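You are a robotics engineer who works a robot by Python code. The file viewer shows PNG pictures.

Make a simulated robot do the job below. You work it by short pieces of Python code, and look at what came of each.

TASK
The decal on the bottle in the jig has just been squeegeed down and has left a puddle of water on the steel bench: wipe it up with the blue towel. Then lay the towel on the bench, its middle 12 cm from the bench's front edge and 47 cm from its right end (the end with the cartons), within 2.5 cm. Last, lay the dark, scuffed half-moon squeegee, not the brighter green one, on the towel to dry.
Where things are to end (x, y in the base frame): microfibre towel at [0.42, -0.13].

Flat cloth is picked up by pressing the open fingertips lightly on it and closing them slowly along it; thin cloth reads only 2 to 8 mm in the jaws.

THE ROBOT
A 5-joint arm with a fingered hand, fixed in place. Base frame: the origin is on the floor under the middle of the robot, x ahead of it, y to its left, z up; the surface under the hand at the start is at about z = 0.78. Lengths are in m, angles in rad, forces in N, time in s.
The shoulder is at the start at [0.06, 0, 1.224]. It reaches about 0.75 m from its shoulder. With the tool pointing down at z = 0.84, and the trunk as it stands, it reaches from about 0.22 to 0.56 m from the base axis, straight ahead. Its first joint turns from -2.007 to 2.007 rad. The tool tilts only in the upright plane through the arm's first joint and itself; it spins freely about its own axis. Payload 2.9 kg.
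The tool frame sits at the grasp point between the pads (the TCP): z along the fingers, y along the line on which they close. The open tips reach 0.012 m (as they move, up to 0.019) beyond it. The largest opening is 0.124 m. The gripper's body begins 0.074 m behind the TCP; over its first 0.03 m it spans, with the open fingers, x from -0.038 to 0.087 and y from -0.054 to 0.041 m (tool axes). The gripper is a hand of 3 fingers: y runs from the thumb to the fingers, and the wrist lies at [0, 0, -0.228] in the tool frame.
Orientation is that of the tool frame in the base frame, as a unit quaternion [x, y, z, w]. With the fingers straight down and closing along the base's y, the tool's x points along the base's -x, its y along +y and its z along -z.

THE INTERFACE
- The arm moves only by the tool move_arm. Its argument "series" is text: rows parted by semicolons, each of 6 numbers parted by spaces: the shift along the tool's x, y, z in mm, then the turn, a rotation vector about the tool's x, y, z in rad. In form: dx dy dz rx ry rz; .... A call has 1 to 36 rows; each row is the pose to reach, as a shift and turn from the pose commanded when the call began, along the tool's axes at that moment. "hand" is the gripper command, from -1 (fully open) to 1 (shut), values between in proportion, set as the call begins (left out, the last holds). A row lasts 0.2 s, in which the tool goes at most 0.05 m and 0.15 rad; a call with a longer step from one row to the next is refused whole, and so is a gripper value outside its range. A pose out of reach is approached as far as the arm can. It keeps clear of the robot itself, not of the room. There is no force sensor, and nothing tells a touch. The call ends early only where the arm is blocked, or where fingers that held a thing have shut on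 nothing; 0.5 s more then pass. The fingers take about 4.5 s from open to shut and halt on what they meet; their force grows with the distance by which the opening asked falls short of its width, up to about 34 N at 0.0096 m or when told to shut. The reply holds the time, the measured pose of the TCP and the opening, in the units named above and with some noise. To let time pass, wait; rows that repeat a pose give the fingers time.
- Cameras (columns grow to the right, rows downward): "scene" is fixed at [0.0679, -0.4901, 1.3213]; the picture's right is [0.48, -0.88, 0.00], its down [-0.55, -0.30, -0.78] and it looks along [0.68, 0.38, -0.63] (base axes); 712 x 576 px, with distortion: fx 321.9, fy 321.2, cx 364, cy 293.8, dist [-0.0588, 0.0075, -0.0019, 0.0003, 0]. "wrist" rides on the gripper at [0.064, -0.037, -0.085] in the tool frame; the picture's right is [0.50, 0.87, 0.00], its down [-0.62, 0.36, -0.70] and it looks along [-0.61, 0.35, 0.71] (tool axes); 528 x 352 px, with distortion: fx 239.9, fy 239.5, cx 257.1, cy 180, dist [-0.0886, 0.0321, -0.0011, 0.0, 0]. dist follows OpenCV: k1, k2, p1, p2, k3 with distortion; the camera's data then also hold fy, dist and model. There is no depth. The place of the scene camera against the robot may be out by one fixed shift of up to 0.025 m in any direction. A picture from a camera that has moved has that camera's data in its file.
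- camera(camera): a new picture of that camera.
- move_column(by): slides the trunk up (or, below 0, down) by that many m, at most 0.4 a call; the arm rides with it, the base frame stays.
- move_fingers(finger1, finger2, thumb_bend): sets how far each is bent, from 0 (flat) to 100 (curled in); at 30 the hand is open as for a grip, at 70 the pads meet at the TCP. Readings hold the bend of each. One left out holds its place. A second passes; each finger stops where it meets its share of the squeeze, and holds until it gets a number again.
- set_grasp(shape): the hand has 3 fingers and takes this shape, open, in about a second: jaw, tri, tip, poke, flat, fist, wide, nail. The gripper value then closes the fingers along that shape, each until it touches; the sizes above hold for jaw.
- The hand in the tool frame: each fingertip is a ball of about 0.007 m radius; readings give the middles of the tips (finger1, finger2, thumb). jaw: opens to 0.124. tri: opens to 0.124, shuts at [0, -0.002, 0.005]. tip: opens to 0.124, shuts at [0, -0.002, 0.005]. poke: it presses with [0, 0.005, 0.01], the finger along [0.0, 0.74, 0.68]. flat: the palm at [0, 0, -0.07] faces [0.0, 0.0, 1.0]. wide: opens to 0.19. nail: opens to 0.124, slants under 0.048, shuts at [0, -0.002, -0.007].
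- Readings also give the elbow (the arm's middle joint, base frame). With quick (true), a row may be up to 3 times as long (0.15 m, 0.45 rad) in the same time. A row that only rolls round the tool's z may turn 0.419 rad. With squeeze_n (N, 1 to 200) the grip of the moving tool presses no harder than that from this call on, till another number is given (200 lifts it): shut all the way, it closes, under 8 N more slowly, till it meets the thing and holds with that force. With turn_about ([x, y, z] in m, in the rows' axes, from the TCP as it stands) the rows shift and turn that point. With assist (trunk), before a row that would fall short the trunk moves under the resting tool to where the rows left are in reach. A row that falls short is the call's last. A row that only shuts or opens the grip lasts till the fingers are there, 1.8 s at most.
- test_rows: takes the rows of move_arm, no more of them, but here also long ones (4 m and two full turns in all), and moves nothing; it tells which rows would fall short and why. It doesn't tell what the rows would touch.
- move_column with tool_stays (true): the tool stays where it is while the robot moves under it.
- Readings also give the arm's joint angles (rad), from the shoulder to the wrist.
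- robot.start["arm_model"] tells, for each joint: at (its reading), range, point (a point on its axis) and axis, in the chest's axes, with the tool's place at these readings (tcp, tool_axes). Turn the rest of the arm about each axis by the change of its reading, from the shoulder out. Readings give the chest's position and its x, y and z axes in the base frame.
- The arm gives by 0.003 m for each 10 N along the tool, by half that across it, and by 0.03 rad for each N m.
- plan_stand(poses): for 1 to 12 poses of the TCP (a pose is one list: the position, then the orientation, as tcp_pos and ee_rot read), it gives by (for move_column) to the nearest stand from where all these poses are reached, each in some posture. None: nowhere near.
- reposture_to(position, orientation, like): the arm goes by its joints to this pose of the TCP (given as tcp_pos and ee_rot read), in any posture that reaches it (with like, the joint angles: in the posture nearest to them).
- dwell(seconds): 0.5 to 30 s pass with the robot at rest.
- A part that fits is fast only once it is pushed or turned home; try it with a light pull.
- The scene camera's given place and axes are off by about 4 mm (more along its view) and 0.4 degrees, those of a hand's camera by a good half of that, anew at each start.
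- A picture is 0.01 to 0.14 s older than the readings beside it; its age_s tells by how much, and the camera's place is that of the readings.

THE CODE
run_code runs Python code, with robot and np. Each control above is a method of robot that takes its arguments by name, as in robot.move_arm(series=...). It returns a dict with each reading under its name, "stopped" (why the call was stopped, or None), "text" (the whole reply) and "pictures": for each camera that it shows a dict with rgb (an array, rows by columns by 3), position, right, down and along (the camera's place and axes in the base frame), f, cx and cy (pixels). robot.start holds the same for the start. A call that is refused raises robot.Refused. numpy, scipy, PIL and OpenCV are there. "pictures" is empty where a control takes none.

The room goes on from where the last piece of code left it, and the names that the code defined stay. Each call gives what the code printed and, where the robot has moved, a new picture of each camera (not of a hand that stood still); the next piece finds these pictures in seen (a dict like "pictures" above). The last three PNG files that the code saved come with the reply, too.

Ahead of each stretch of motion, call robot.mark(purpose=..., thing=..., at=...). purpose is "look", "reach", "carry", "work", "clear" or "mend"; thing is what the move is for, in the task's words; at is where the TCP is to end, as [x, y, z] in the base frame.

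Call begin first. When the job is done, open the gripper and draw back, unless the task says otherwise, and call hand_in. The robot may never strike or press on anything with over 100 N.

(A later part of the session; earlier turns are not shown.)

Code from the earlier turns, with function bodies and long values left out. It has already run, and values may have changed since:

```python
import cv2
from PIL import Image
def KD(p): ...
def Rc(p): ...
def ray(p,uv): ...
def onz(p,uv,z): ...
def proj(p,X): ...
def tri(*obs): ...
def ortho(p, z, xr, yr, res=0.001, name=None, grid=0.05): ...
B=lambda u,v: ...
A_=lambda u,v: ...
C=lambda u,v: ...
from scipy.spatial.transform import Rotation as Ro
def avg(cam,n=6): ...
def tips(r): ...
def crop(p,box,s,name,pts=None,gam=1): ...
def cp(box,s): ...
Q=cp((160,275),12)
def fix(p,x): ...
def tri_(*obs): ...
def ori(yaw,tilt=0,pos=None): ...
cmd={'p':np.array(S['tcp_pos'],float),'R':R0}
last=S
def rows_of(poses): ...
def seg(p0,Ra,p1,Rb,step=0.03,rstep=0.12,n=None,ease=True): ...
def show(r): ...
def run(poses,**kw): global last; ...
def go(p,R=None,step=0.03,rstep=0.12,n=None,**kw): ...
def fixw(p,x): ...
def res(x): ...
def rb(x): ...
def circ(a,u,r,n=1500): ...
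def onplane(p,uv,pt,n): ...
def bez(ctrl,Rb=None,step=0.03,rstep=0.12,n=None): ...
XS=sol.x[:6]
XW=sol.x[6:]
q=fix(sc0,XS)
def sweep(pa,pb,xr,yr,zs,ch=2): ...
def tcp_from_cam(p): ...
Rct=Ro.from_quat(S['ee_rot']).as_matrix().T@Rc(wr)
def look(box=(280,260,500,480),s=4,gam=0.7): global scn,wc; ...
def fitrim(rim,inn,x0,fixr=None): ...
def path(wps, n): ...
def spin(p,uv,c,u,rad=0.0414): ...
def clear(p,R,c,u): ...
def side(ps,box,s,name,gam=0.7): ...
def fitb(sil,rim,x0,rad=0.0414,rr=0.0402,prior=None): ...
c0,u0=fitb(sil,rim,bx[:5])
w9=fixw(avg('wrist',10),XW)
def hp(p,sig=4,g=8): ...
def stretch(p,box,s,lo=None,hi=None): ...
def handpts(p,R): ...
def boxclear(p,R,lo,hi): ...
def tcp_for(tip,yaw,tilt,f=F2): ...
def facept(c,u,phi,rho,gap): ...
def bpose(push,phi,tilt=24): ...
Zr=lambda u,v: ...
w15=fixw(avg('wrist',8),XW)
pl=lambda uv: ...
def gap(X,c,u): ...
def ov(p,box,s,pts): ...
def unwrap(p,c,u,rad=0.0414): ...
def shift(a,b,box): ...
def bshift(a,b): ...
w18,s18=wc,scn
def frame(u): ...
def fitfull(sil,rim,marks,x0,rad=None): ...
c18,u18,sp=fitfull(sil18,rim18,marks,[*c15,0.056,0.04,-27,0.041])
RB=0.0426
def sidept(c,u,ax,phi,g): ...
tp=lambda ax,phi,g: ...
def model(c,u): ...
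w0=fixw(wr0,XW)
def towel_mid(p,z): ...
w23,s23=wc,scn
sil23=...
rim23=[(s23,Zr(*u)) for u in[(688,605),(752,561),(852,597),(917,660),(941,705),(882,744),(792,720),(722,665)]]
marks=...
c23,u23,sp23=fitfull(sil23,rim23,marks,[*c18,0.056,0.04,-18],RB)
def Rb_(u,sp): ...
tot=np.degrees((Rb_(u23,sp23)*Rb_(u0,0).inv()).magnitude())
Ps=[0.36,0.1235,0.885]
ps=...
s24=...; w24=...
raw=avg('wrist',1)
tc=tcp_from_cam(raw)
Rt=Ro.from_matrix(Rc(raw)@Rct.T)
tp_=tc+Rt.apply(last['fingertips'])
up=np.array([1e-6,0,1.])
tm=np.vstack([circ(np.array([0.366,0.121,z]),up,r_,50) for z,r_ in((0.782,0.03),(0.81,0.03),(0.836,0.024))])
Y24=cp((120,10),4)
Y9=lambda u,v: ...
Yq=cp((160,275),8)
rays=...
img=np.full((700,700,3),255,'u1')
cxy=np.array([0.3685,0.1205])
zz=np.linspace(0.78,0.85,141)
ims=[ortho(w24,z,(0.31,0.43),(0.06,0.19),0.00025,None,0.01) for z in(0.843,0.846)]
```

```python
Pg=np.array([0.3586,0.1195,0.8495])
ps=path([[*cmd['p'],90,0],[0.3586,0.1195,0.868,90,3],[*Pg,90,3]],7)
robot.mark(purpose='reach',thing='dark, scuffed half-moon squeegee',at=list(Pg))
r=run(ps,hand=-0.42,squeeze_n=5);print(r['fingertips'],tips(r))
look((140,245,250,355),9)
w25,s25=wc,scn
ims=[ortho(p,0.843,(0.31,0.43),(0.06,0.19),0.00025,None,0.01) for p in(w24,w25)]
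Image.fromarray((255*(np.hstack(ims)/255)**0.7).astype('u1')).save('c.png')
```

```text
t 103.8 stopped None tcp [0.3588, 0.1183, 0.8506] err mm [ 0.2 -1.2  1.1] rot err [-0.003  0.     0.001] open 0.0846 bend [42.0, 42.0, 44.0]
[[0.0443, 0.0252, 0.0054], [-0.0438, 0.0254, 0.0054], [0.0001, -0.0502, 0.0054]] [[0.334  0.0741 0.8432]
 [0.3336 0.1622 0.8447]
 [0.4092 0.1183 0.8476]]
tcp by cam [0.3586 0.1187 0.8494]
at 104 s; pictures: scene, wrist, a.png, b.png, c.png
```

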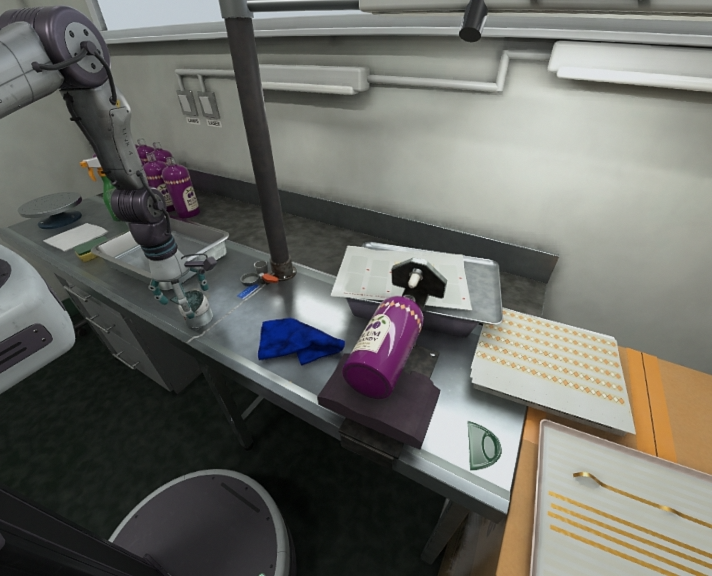

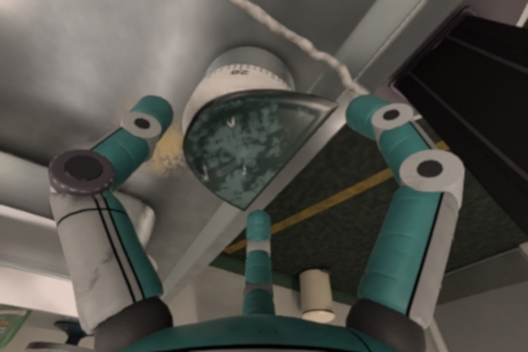

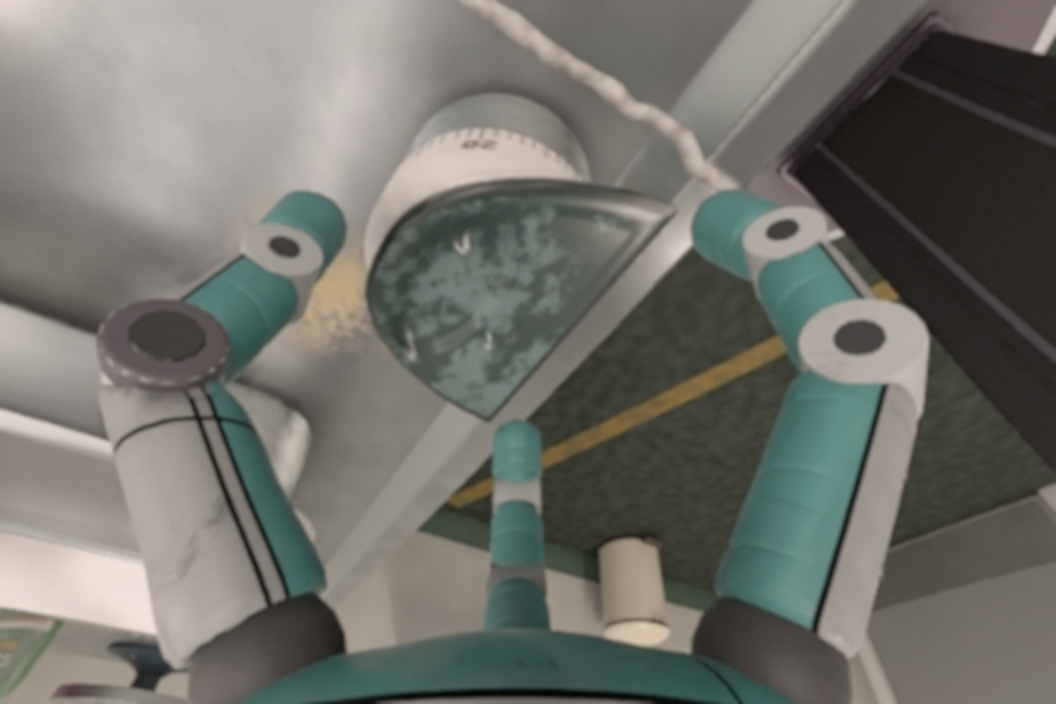

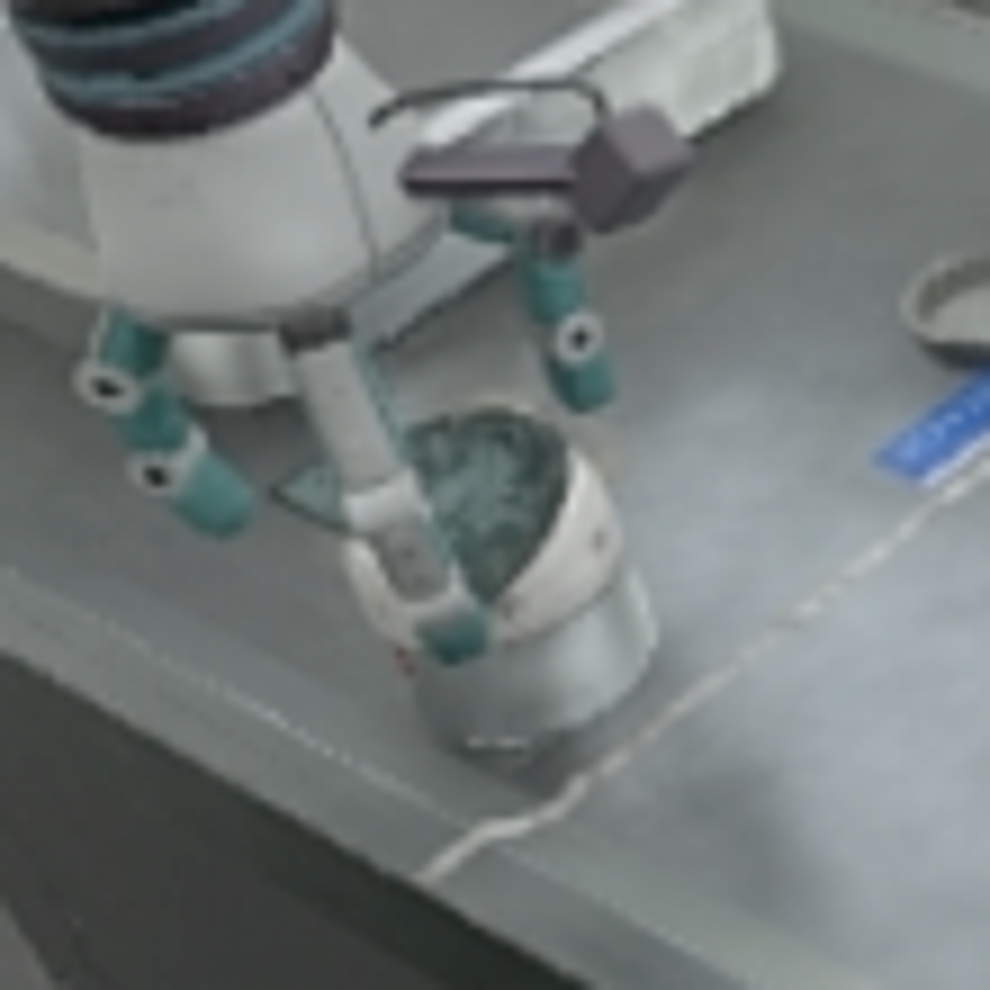

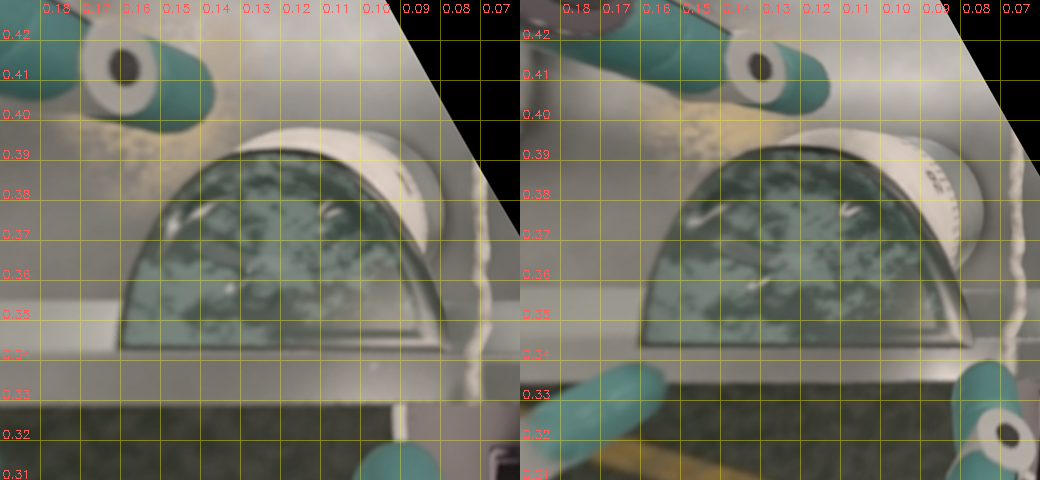

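```python
Y25=cp((140,245),9)
print('L corner',tri((w25,C(490,421)),(s25,Y25(268,490))),'R corner',tri((w25,C(677,208)),(q,Q(418,453))))
print('f2 tip',tri((w25,C(517,443)),(s25,Y25(224,505))),'f1 tip',tri((w25,C(730,228)),(s25,Y25(456,628))),'thumb',tri((w25,C(310,226)),(s25,Y25(586,384))))
print('L by wrists',tri((w25,C(490,421)),(w24,C(496,340))),tri((w25,C(677,208)),(w24,C(654,129))))
```

```text
L corner (array([0.3429, 0.1608, 0.8437]), [0.0012, 0.0012]) R corner (array([0.3432, 0.0766, 0.842 ]), [0.0002, 0.0002])
f2 tip (array([0.3321, 0.1622, 0.8464]), [0.0008, 0.0008]) f1 tip (array([0.3324, 0.0735, 0.8459]), [0.0004, 0.0004]) thumb (array([0.4071, 0.1146, 0.8525]), [0.0003, 0.0003])
L by wrists (array([0.3416, 0.1628, 0.8403]), [0.0002, 0.0002]) (array([0.3432, 0.0761, 0.8433]), [0.0006, 0.0006])
at 104 s; pictures: none, as the robot has not moved
```

```python
p=cmd['p']+[0,0.0003,-0.001]
robot.mark(purpose='reach',thing='dark, scuffed half-moon squeegee',at=list(p))
r=run([(p,cmd['R']),(p,cmd['R'])],hand=1.0,squeeze_n=5);print(r['fingertips'],tips(r))
look((140,245,250,355),9)
w26,s26=wc,scn
ims=[ortho(p,0.843,(0.31,0.43),(0.06,0.19),0.00025,None,0.01) for p in(w25,w26)]
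Image.fromarray((255*(np.hstack(ims)/255)**0.7).astype('u1')).save('c.png')
```

```text
t 104.6 stopped None tcp [0.3596, 0.1183, 0.8504] err mm [ 1.  -1.5  1.9] rot err [-0.003  0.     0.001] open 0.072 bend [48.0, 47.0, 46.0]
[[0.0366, 0.0207, 0.0045], [-0.0355, 0.021, 0.0048], [-0.0008, -0.0446, 0.0053]] [[0.3392 0.0818 0.8443]
 [0.3388 0.1539 0.8452]
 [0.4044 0.1192 0.8473]]
tcp by cam [0.3597 0.1178 0.8498]
at 105 s; pictures: scene, wrist, a.png, b.png, c.png
```

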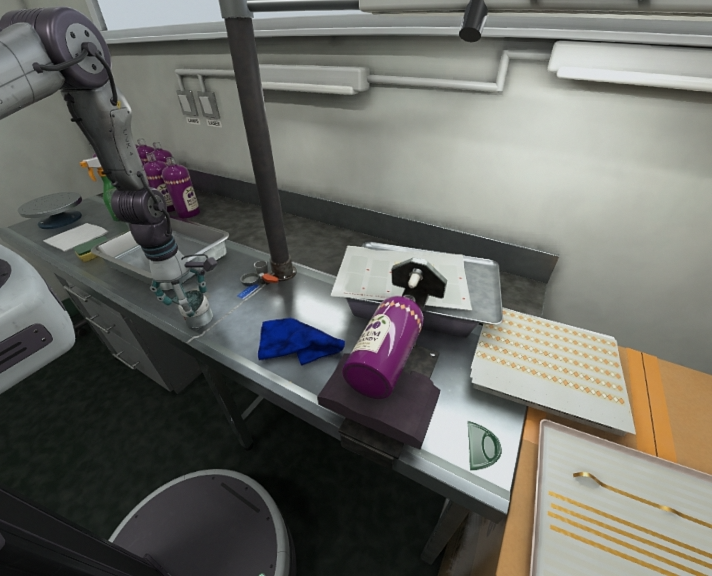

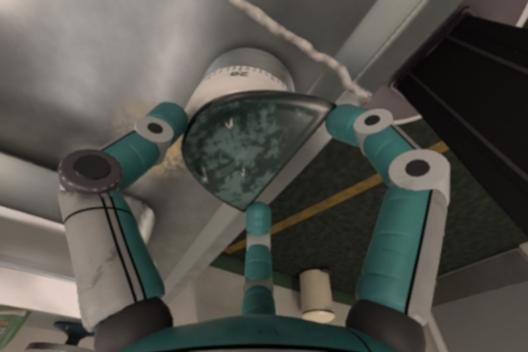

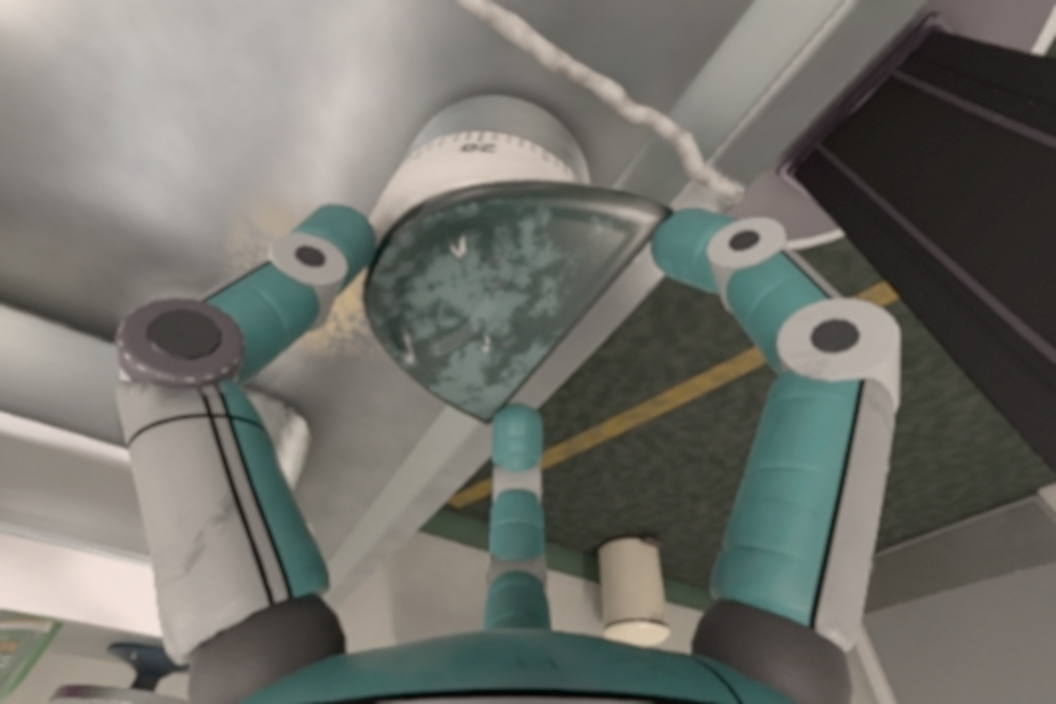

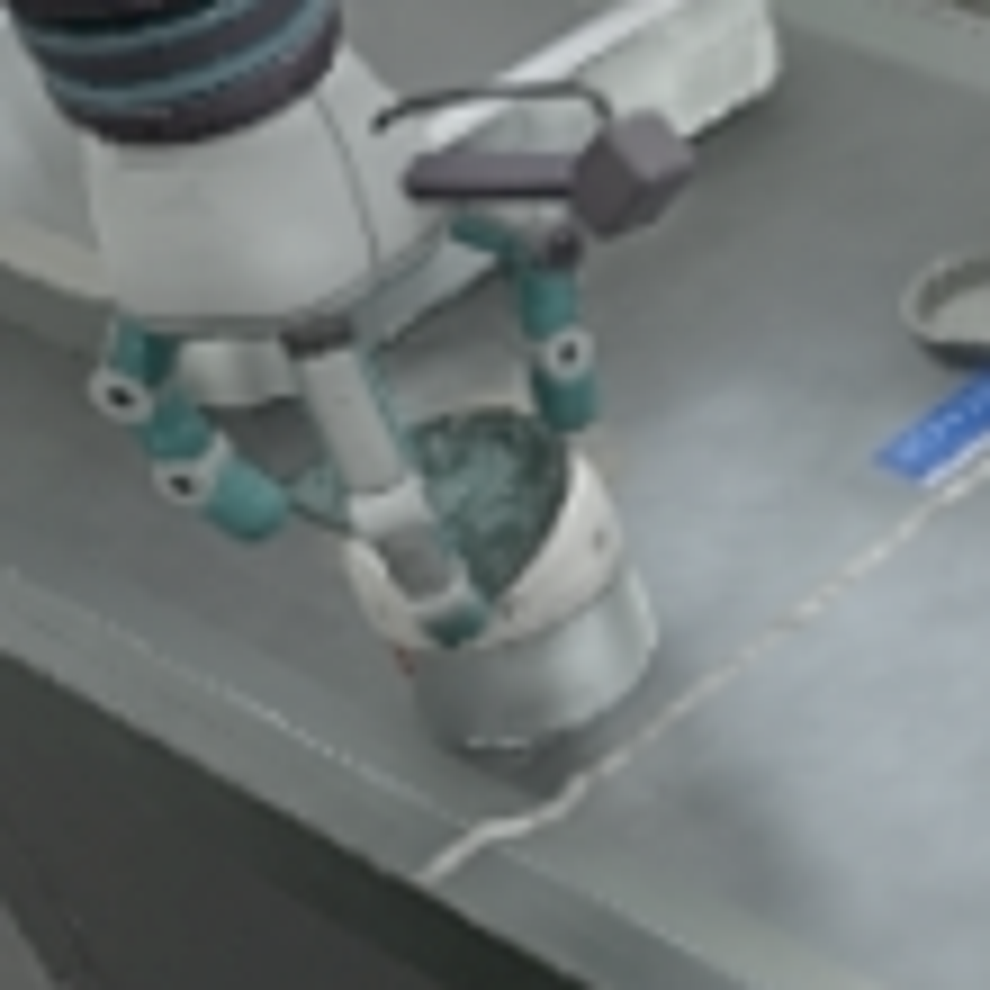

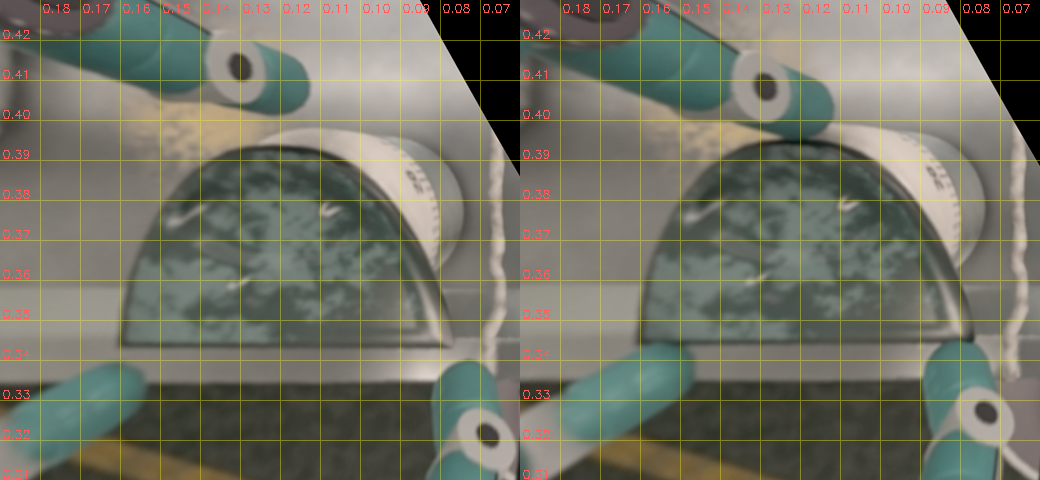

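```python
p0=cmd['p'].copy();R=cmd['R']
ps=[(p0+[0,0,dz],R) for dz in(0.0005,0.002,0.005,0.01,0.016,0.02)]
robot.mark(purpose='carry',thing='dark, scuffed half-moon squeegee',at=[0.42,-0.105,0.805])
r=run(ps);print(r['fingertips'],tips(r))
look((140,235,250,345),9)
w27,s27=wc,scn
zs=np.arange(0.778,0.82,0.001)
for xr,yr in[((0.41,0.45),(-0.10,-0.065)),((0.38,0.42),(-0.12,-0.085)),((0.42,0.46),(-0.13,-0.095)),((0.39,0.43),(-0.145,-0.11)),((0.425,0.462),(-0.165,-0.13))]:
    print(xr,yr,sweep(s27,w18,xr,yr,zs),sweep(s27,w23,xr,yr,zs),sweep(s27,w15,xr,yr,zs))
```

```text
t 106.2 stopped None tcp [0.3591, 0.1198, 0.8684] err mm [ 0.5  0.  -0.1] rot err [-0.001 -0.001  0.001] open 0.0619 bend [53.0, 53.0, 48.0]
[[0.0292, 0.0166, 0.0051], [-0.0289, 0.0164, 0.0046], [-0.0003, -0.0419, 0.0058]] [[0.3428 0.0907 0.8619]
 [0.3429 0.1488 0.8635]
 [0.4012 0.1202 0.8647]]
tcp by cam [0.3593 0.1186 0.8692]
(0.41, 0.45) (-0.1, -0.065) (np.float64(0.785), np.float64(0.83)) (np.float64(0.781), np.float64(0.57)) (np.float64(0.784), np.float64(0.77))
(0.38, 0.42) (-0.12, -0.085) (np.float64(0.79), np.float64(0.67)) (np.float64(0.783), np.float64(0.53)) (np.float64(0.792), np.float64(0.83))
(0.42, 0.46) (-0.13, -0.095) (np.float64(0.8), np.float64(0.92)) (np.float64(0.797), np.float64(0.9)) (np.float64(0.788), np.float64(0.14))
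(0.39, 0.43) (-0.145, -0.11) (np.float64(0.8), np.float64(0.87)) (np.float64(0.799), np.float64(0.82)) (np.float64(0.789), np.float64(0.17))
(0.425, 0.462) (-0.165, -0.13) (np.float64(0.805), np.float64(0.81)) (np.float64(0.805), np.float64(0.85)) (np.float64(0.782), np.float64(0.1))
at 106 s; pictures: scene, wrist, a.png, b.png
```

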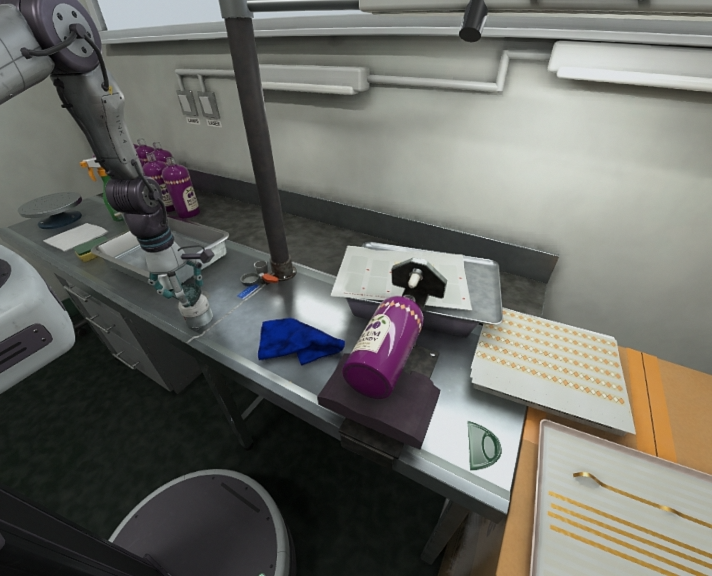

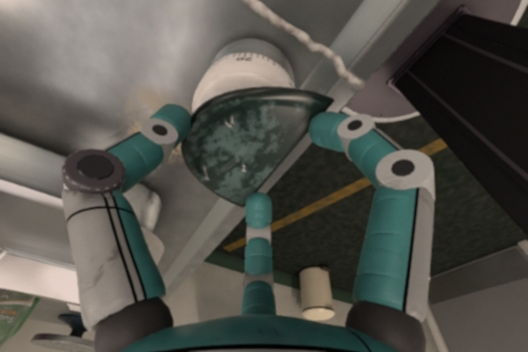

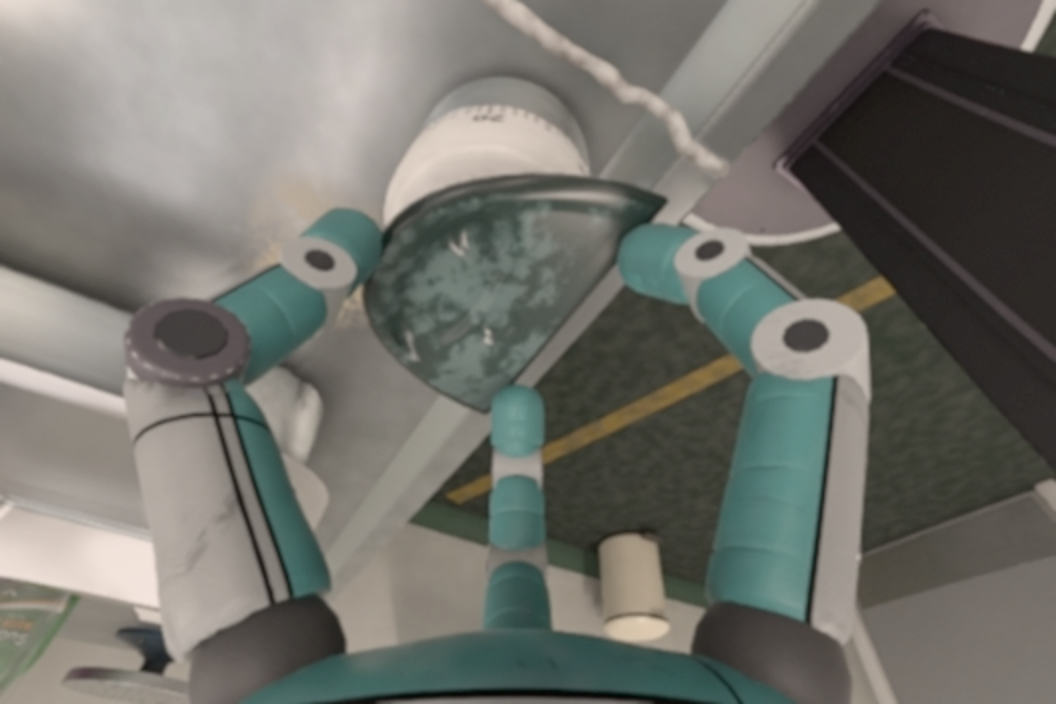

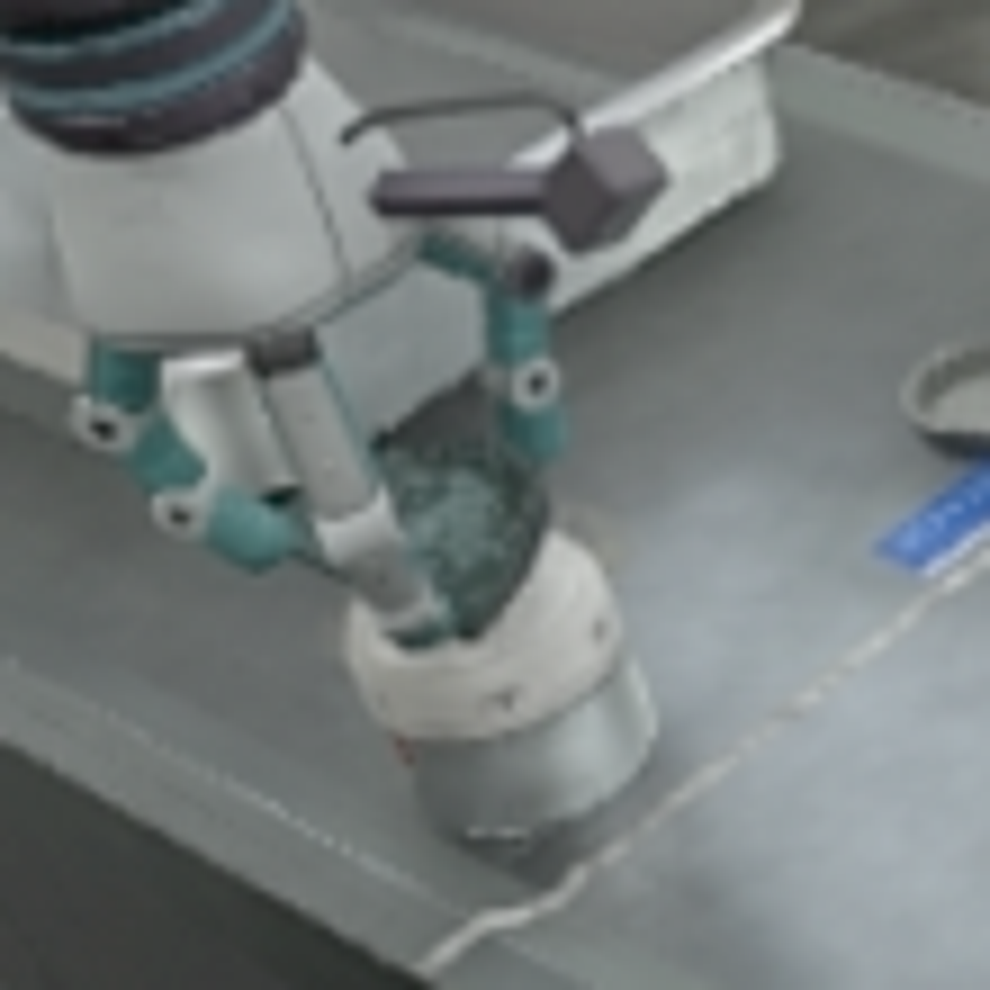

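```python
r=robot.dwell(seconds=0.7);print(r['opening'],r['bend'],r['fingertips'])
w28=fixw(avg('wrist',4),XW)
print(shift(w27,w28,(205,105,280,170)),shift(w27,w28,(300,88,340,110)),shift(w27,w28,(335,110,380,145)))
Image.fromarray(np.hstack([ov(p,(170,75,360,225),4,[]) for p in(w26,w28)])).save('a.png')
```

```text
0.0619 [53.0, 53.0, 48.0] [[0.0292, 0.0166, 0.0051], [-0.0289, 0.0164, 0.0046], [-0.0003, -0.0419, 0.0058]]
[-0. -0.] [-0.02  0.  ] [-0.02 -0.01]
at 107 s; pictures: scene, wrist, a.png
```

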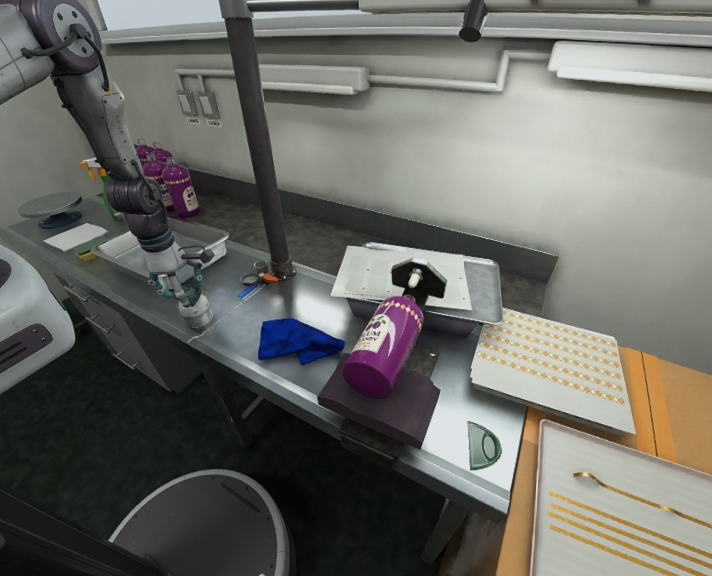

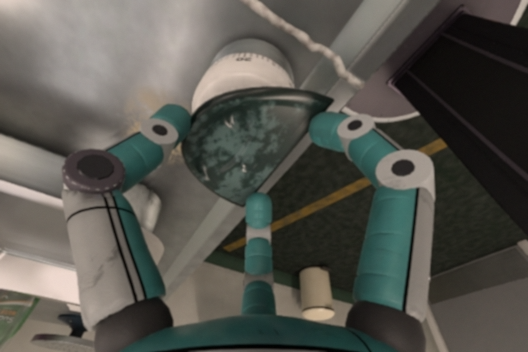

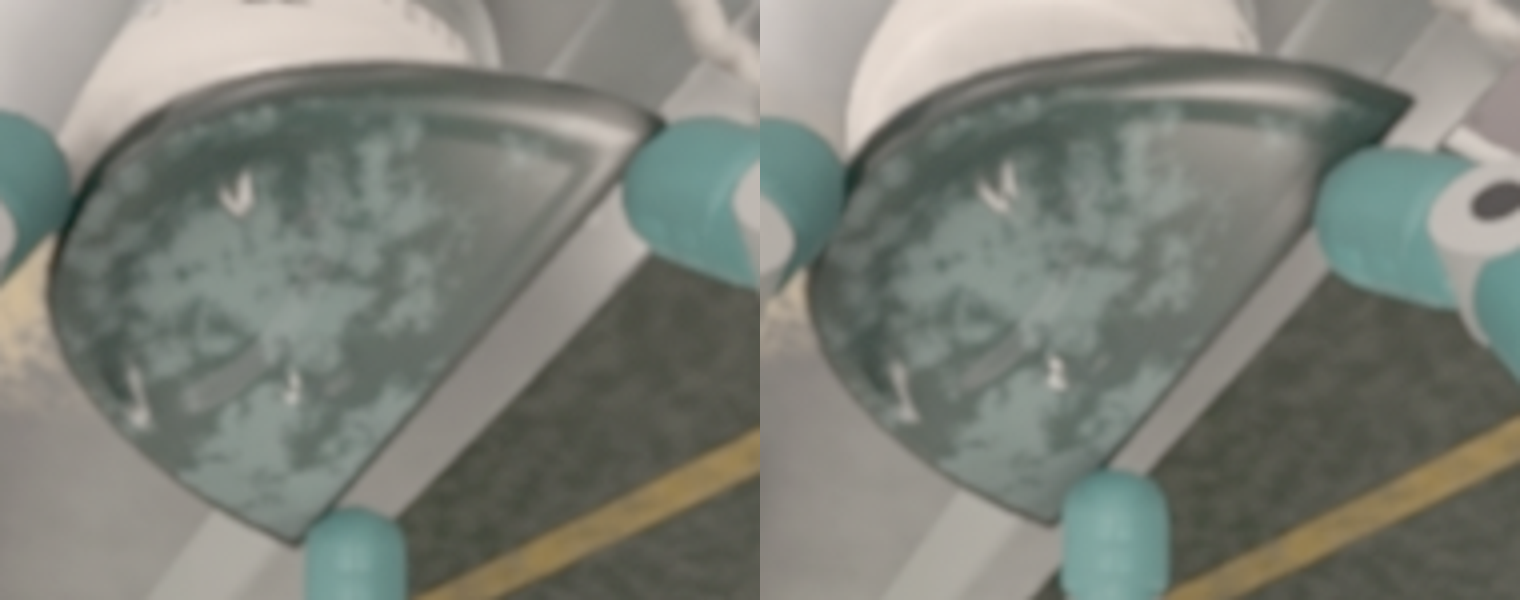

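```python
Pd=[0.419,-0.100,0.807]
ps=path([[*cmd['p'],90,3],[0.364,0.10,0.879,85,2],[0.392,0.0,0.873,55,0],[0.415,-0.085,0.848,25,0],[0.419,-0.100,0.824,20,0]],15)
ps+=[(np.array([0.419,-0.100,z]),ori(20)) for z in(0.817,0.812,0.809,0.807)]
print(robot.test_rows(series=rows_of(ps))['text'])
robot.mark(purpose='carry',thing='dark, scuffed half-moon squeegee',at=Pd)
r=run(ps);print(r['fingertips'],tips(r))
look((220,260,370,390),7)
w29,s29=wc,scn
```

```text
every row is in reach
fingertips at the last pose, as now bent (base frame): [[0.386, -0.095, 0.803], [0.44, -0.075, 0.803], [0.433, -0.14, 0.803]]
t 111.0 stopped None tcp [0.4187, -0.1016, 0.8088] err mm [-0.3 -1.6  1.8] rot err [ 0.     0.    -0.003] open 0.0618 bend [53.0, 53.0, 47.0]
[[0.0292, 0.0166, 0.0051], [-0.0289, 0.0164, 0.0046], [-0.0003, -0.0419, 0.0058]] [[ 0.3856 -0.0959  0.8037]
 [ 0.4403 -0.0764  0.8042]
 [ 0.4332 -0.1409  0.803 ]]
tcp by cam [ 0.4193 -0.1019  0.8063]
at 111 s; pictures: scene, wrist, a.png, b.png
```

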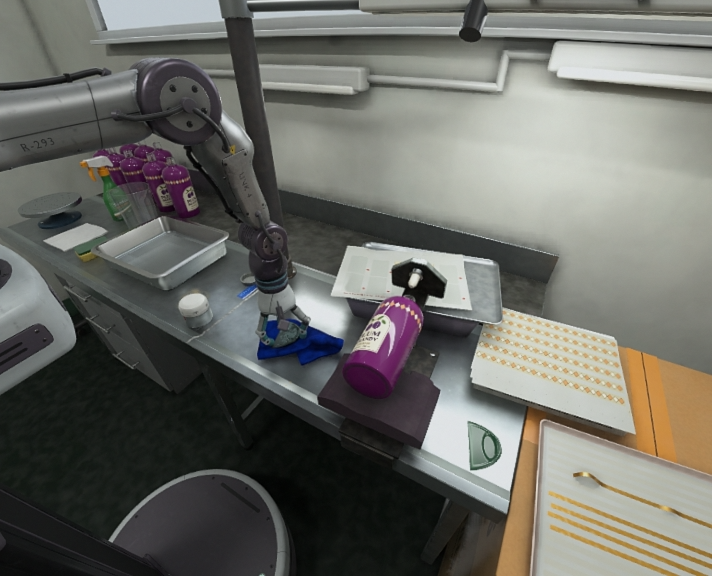

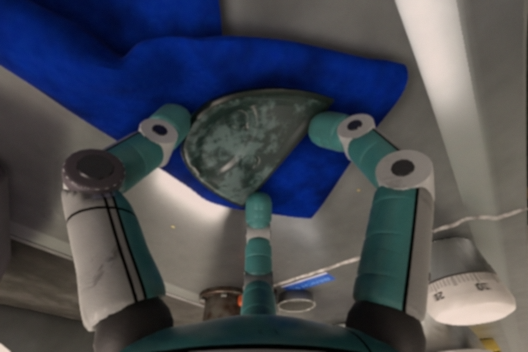

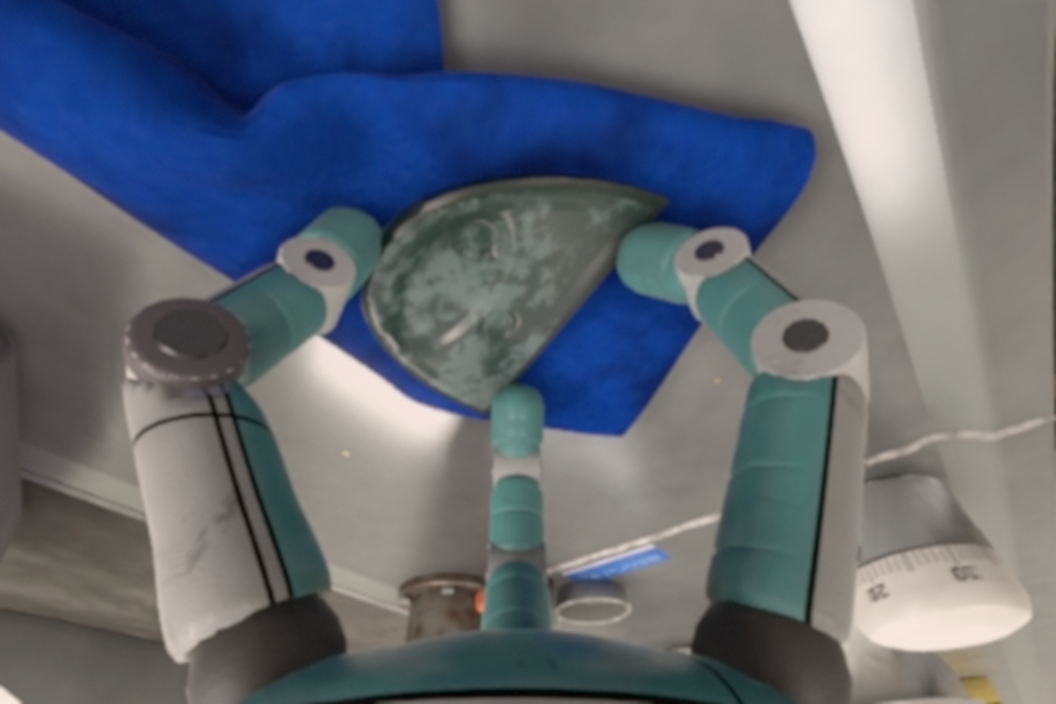

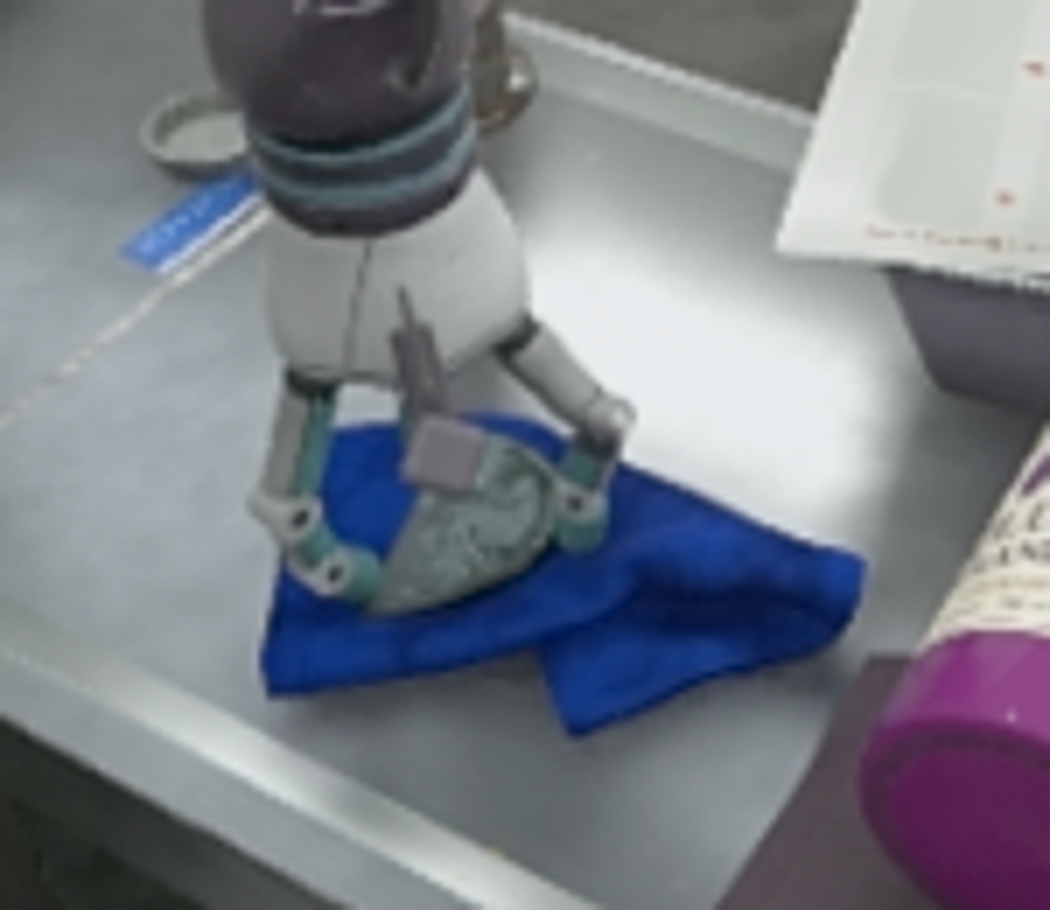

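```python
R=cmd['R']
r=run([(np.array([0.419,-0.101,0.8055]),R),(np.array([0.419,-0.101,0.804]),R)])
robot.mark(purpose='clear',thing='dark, scuffed half-moon squeegee',at=[0.419,-0.101,0.804])
r=run([(cmd['p'],R)],hand=-0.38);print(r['fingertips'],tips(r))
look((220,260,370,390),7)
```

```text
t 111.7 stopped None tcp [0.4187, -0.1025, 0.8047] err mm [-0.3 -1.5  0.7] rot err [ 0.     0.    -0.001] open 0.0615 bend [53.0, 53.0, 47.0]
t 112.9 stopped None tcp [0.4187, -0.1025, 0.8047] err mm [-0.3 -1.5  0.7] rot err [ 0.     0.    -0.003] open 0.0872 bend [42.0, 42.0, 42.0]
[[0.0429, 0.025, 0.0049], [-0.043, 0.0248, 0.0047], [-0.0003, -0.051, 0.0056]] [[ 0.3699 -0.0935  0.7998]
 [ 0.4508 -0.0646  0.8   ]
 [ 0.4363 -0.1504  0.7991]]
tcp by cam [ 0.4201 -0.104   0.8044]
at 113 s; pictures: scene, wrist, a.png, b.png
```

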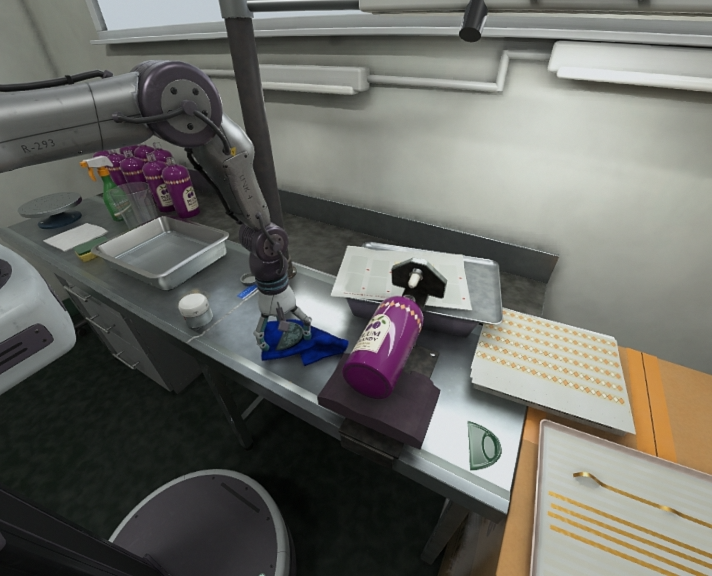

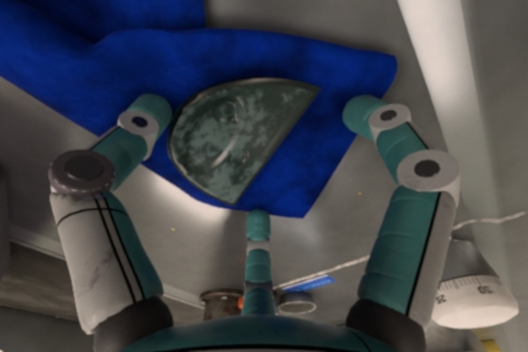

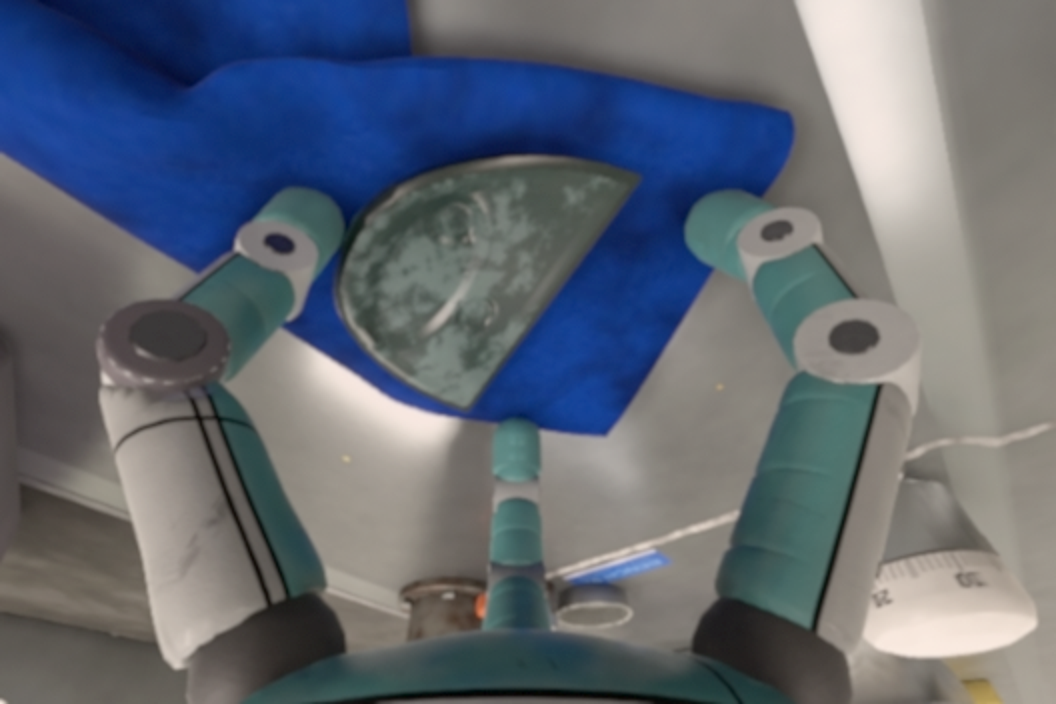

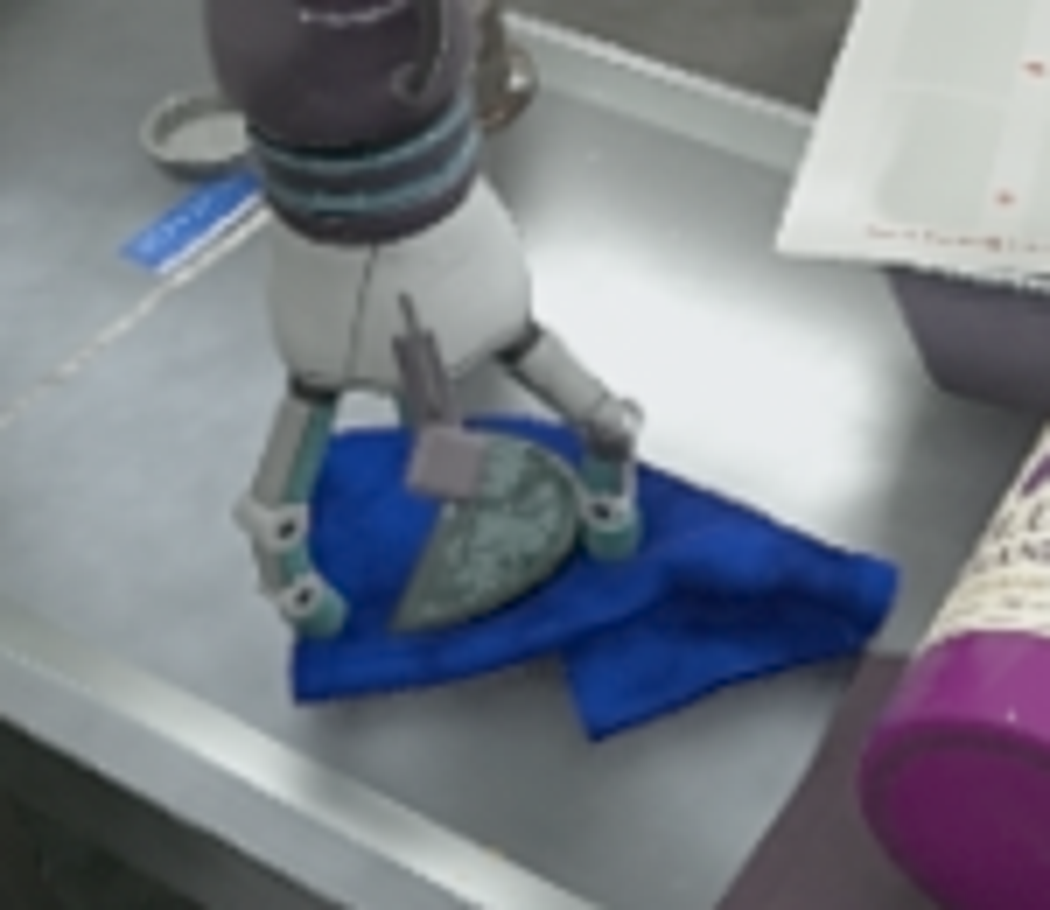

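```python
p0=cmd['p'].copy()
ps=[(p0+np.array([-0.007*s,0.0095*s,dz]),R) for s,dz in[(0.15,0),(0.45,0),(0.75,0),(1,0),(1,0.002),(0.95,0.006),(0.85,0.013),(0.8,0.023),(0.8,0.036),(0.8,0.05)]]
robot.mark(purpose='mend',thing='blue towel',at=list(ps[3][0]))
r=run(ps[:4])
Pe=[0.36,-0.06,1.0]
robot.mark(purpose='clear',thing='dark, scuffed half-moon squeegee',at=Pe)
r=run(ps[4:])
ps=path([[*cmd['p'],20,0],[0.404,-0.092,0.90,12,0],[*Pe,-35,0]],10)
r=run(ps,hand=-1.0,squeeze_n=200)
w30=fixw(avg('wrist',8),XW);s30=fix(avg('scene',8),XS)
for z in(0.788,0.795): print(z,towel_mid(s30,z),towel_mid(w30,z))
ims=[ortho(p,0.792,(0.30,0.56),(-0.26,0.0),0.0004,None,0.02) for p in(w30,s30)]
Image.fromarray((255*(np.hstack(ims)/255)**0.65).astype('u1')).save('a.png')
crop(s30,(160,230,520,480),3,'b.png',None,0.8)
print(bshift(s24,s30))
```

```text
t 114.1 stopped None tcp [0.4116, -0.0934, 0.8045] err mm [-0.4 -1.9  0.5] rot err [ 0.    -0.002 -0.001] open 0.0839 bend [43.0, 43.0, 43.0]
t 115.9 stopped None tcp [0.413, -0.0959, 0.8547] err mm [-0.4 -2.5  0.7] rot err [-0.002 -0.002 -0.003] open 0.0856 bend [43.0, 43.0, 43.0]
t 118.4 stopped None tcp [0.3604, -0.0614, 1.0012] err mm [ 0.4 -1.4  1.2] rot err [-0.001 -0.002 -0.005] open 0.123 bend [30.0, 30.0, 31.0]
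0.788 ('mid', np.float64(0.4205), np.float64(-0.1306), 'x', np.float64(0.342), np.float64(0.475), 'y', np.float64(-0.227), np.float64(-0.025)) ('mid', np.float64(0.4226), np.float64(-0.1277), 'x', np.float64(0.345), np.float64(0.474), 'y', np.float64(-0.242), np.float64(-0.025))
0.795 ('mid', np.float64(0.4159), np.float64(-0.1355), 'x', np.float64(0.339), np.float64(0.47), 'y', np.float64(-0.23), np.float64(-0.031)) ('mid', np.float64(0.4194), np.float64(-0.1261), 'x', np.float64(0.343), np.float64(0.469), 'y', np.float64(-0.238), np.float64(-0.025))
('label', array([ 0.01, -0.  ], dtype=float32), 'band', array([-0., -0.], dtype=float32))
at 118 s; pictures: scene, wrist, a.png, b.png
```

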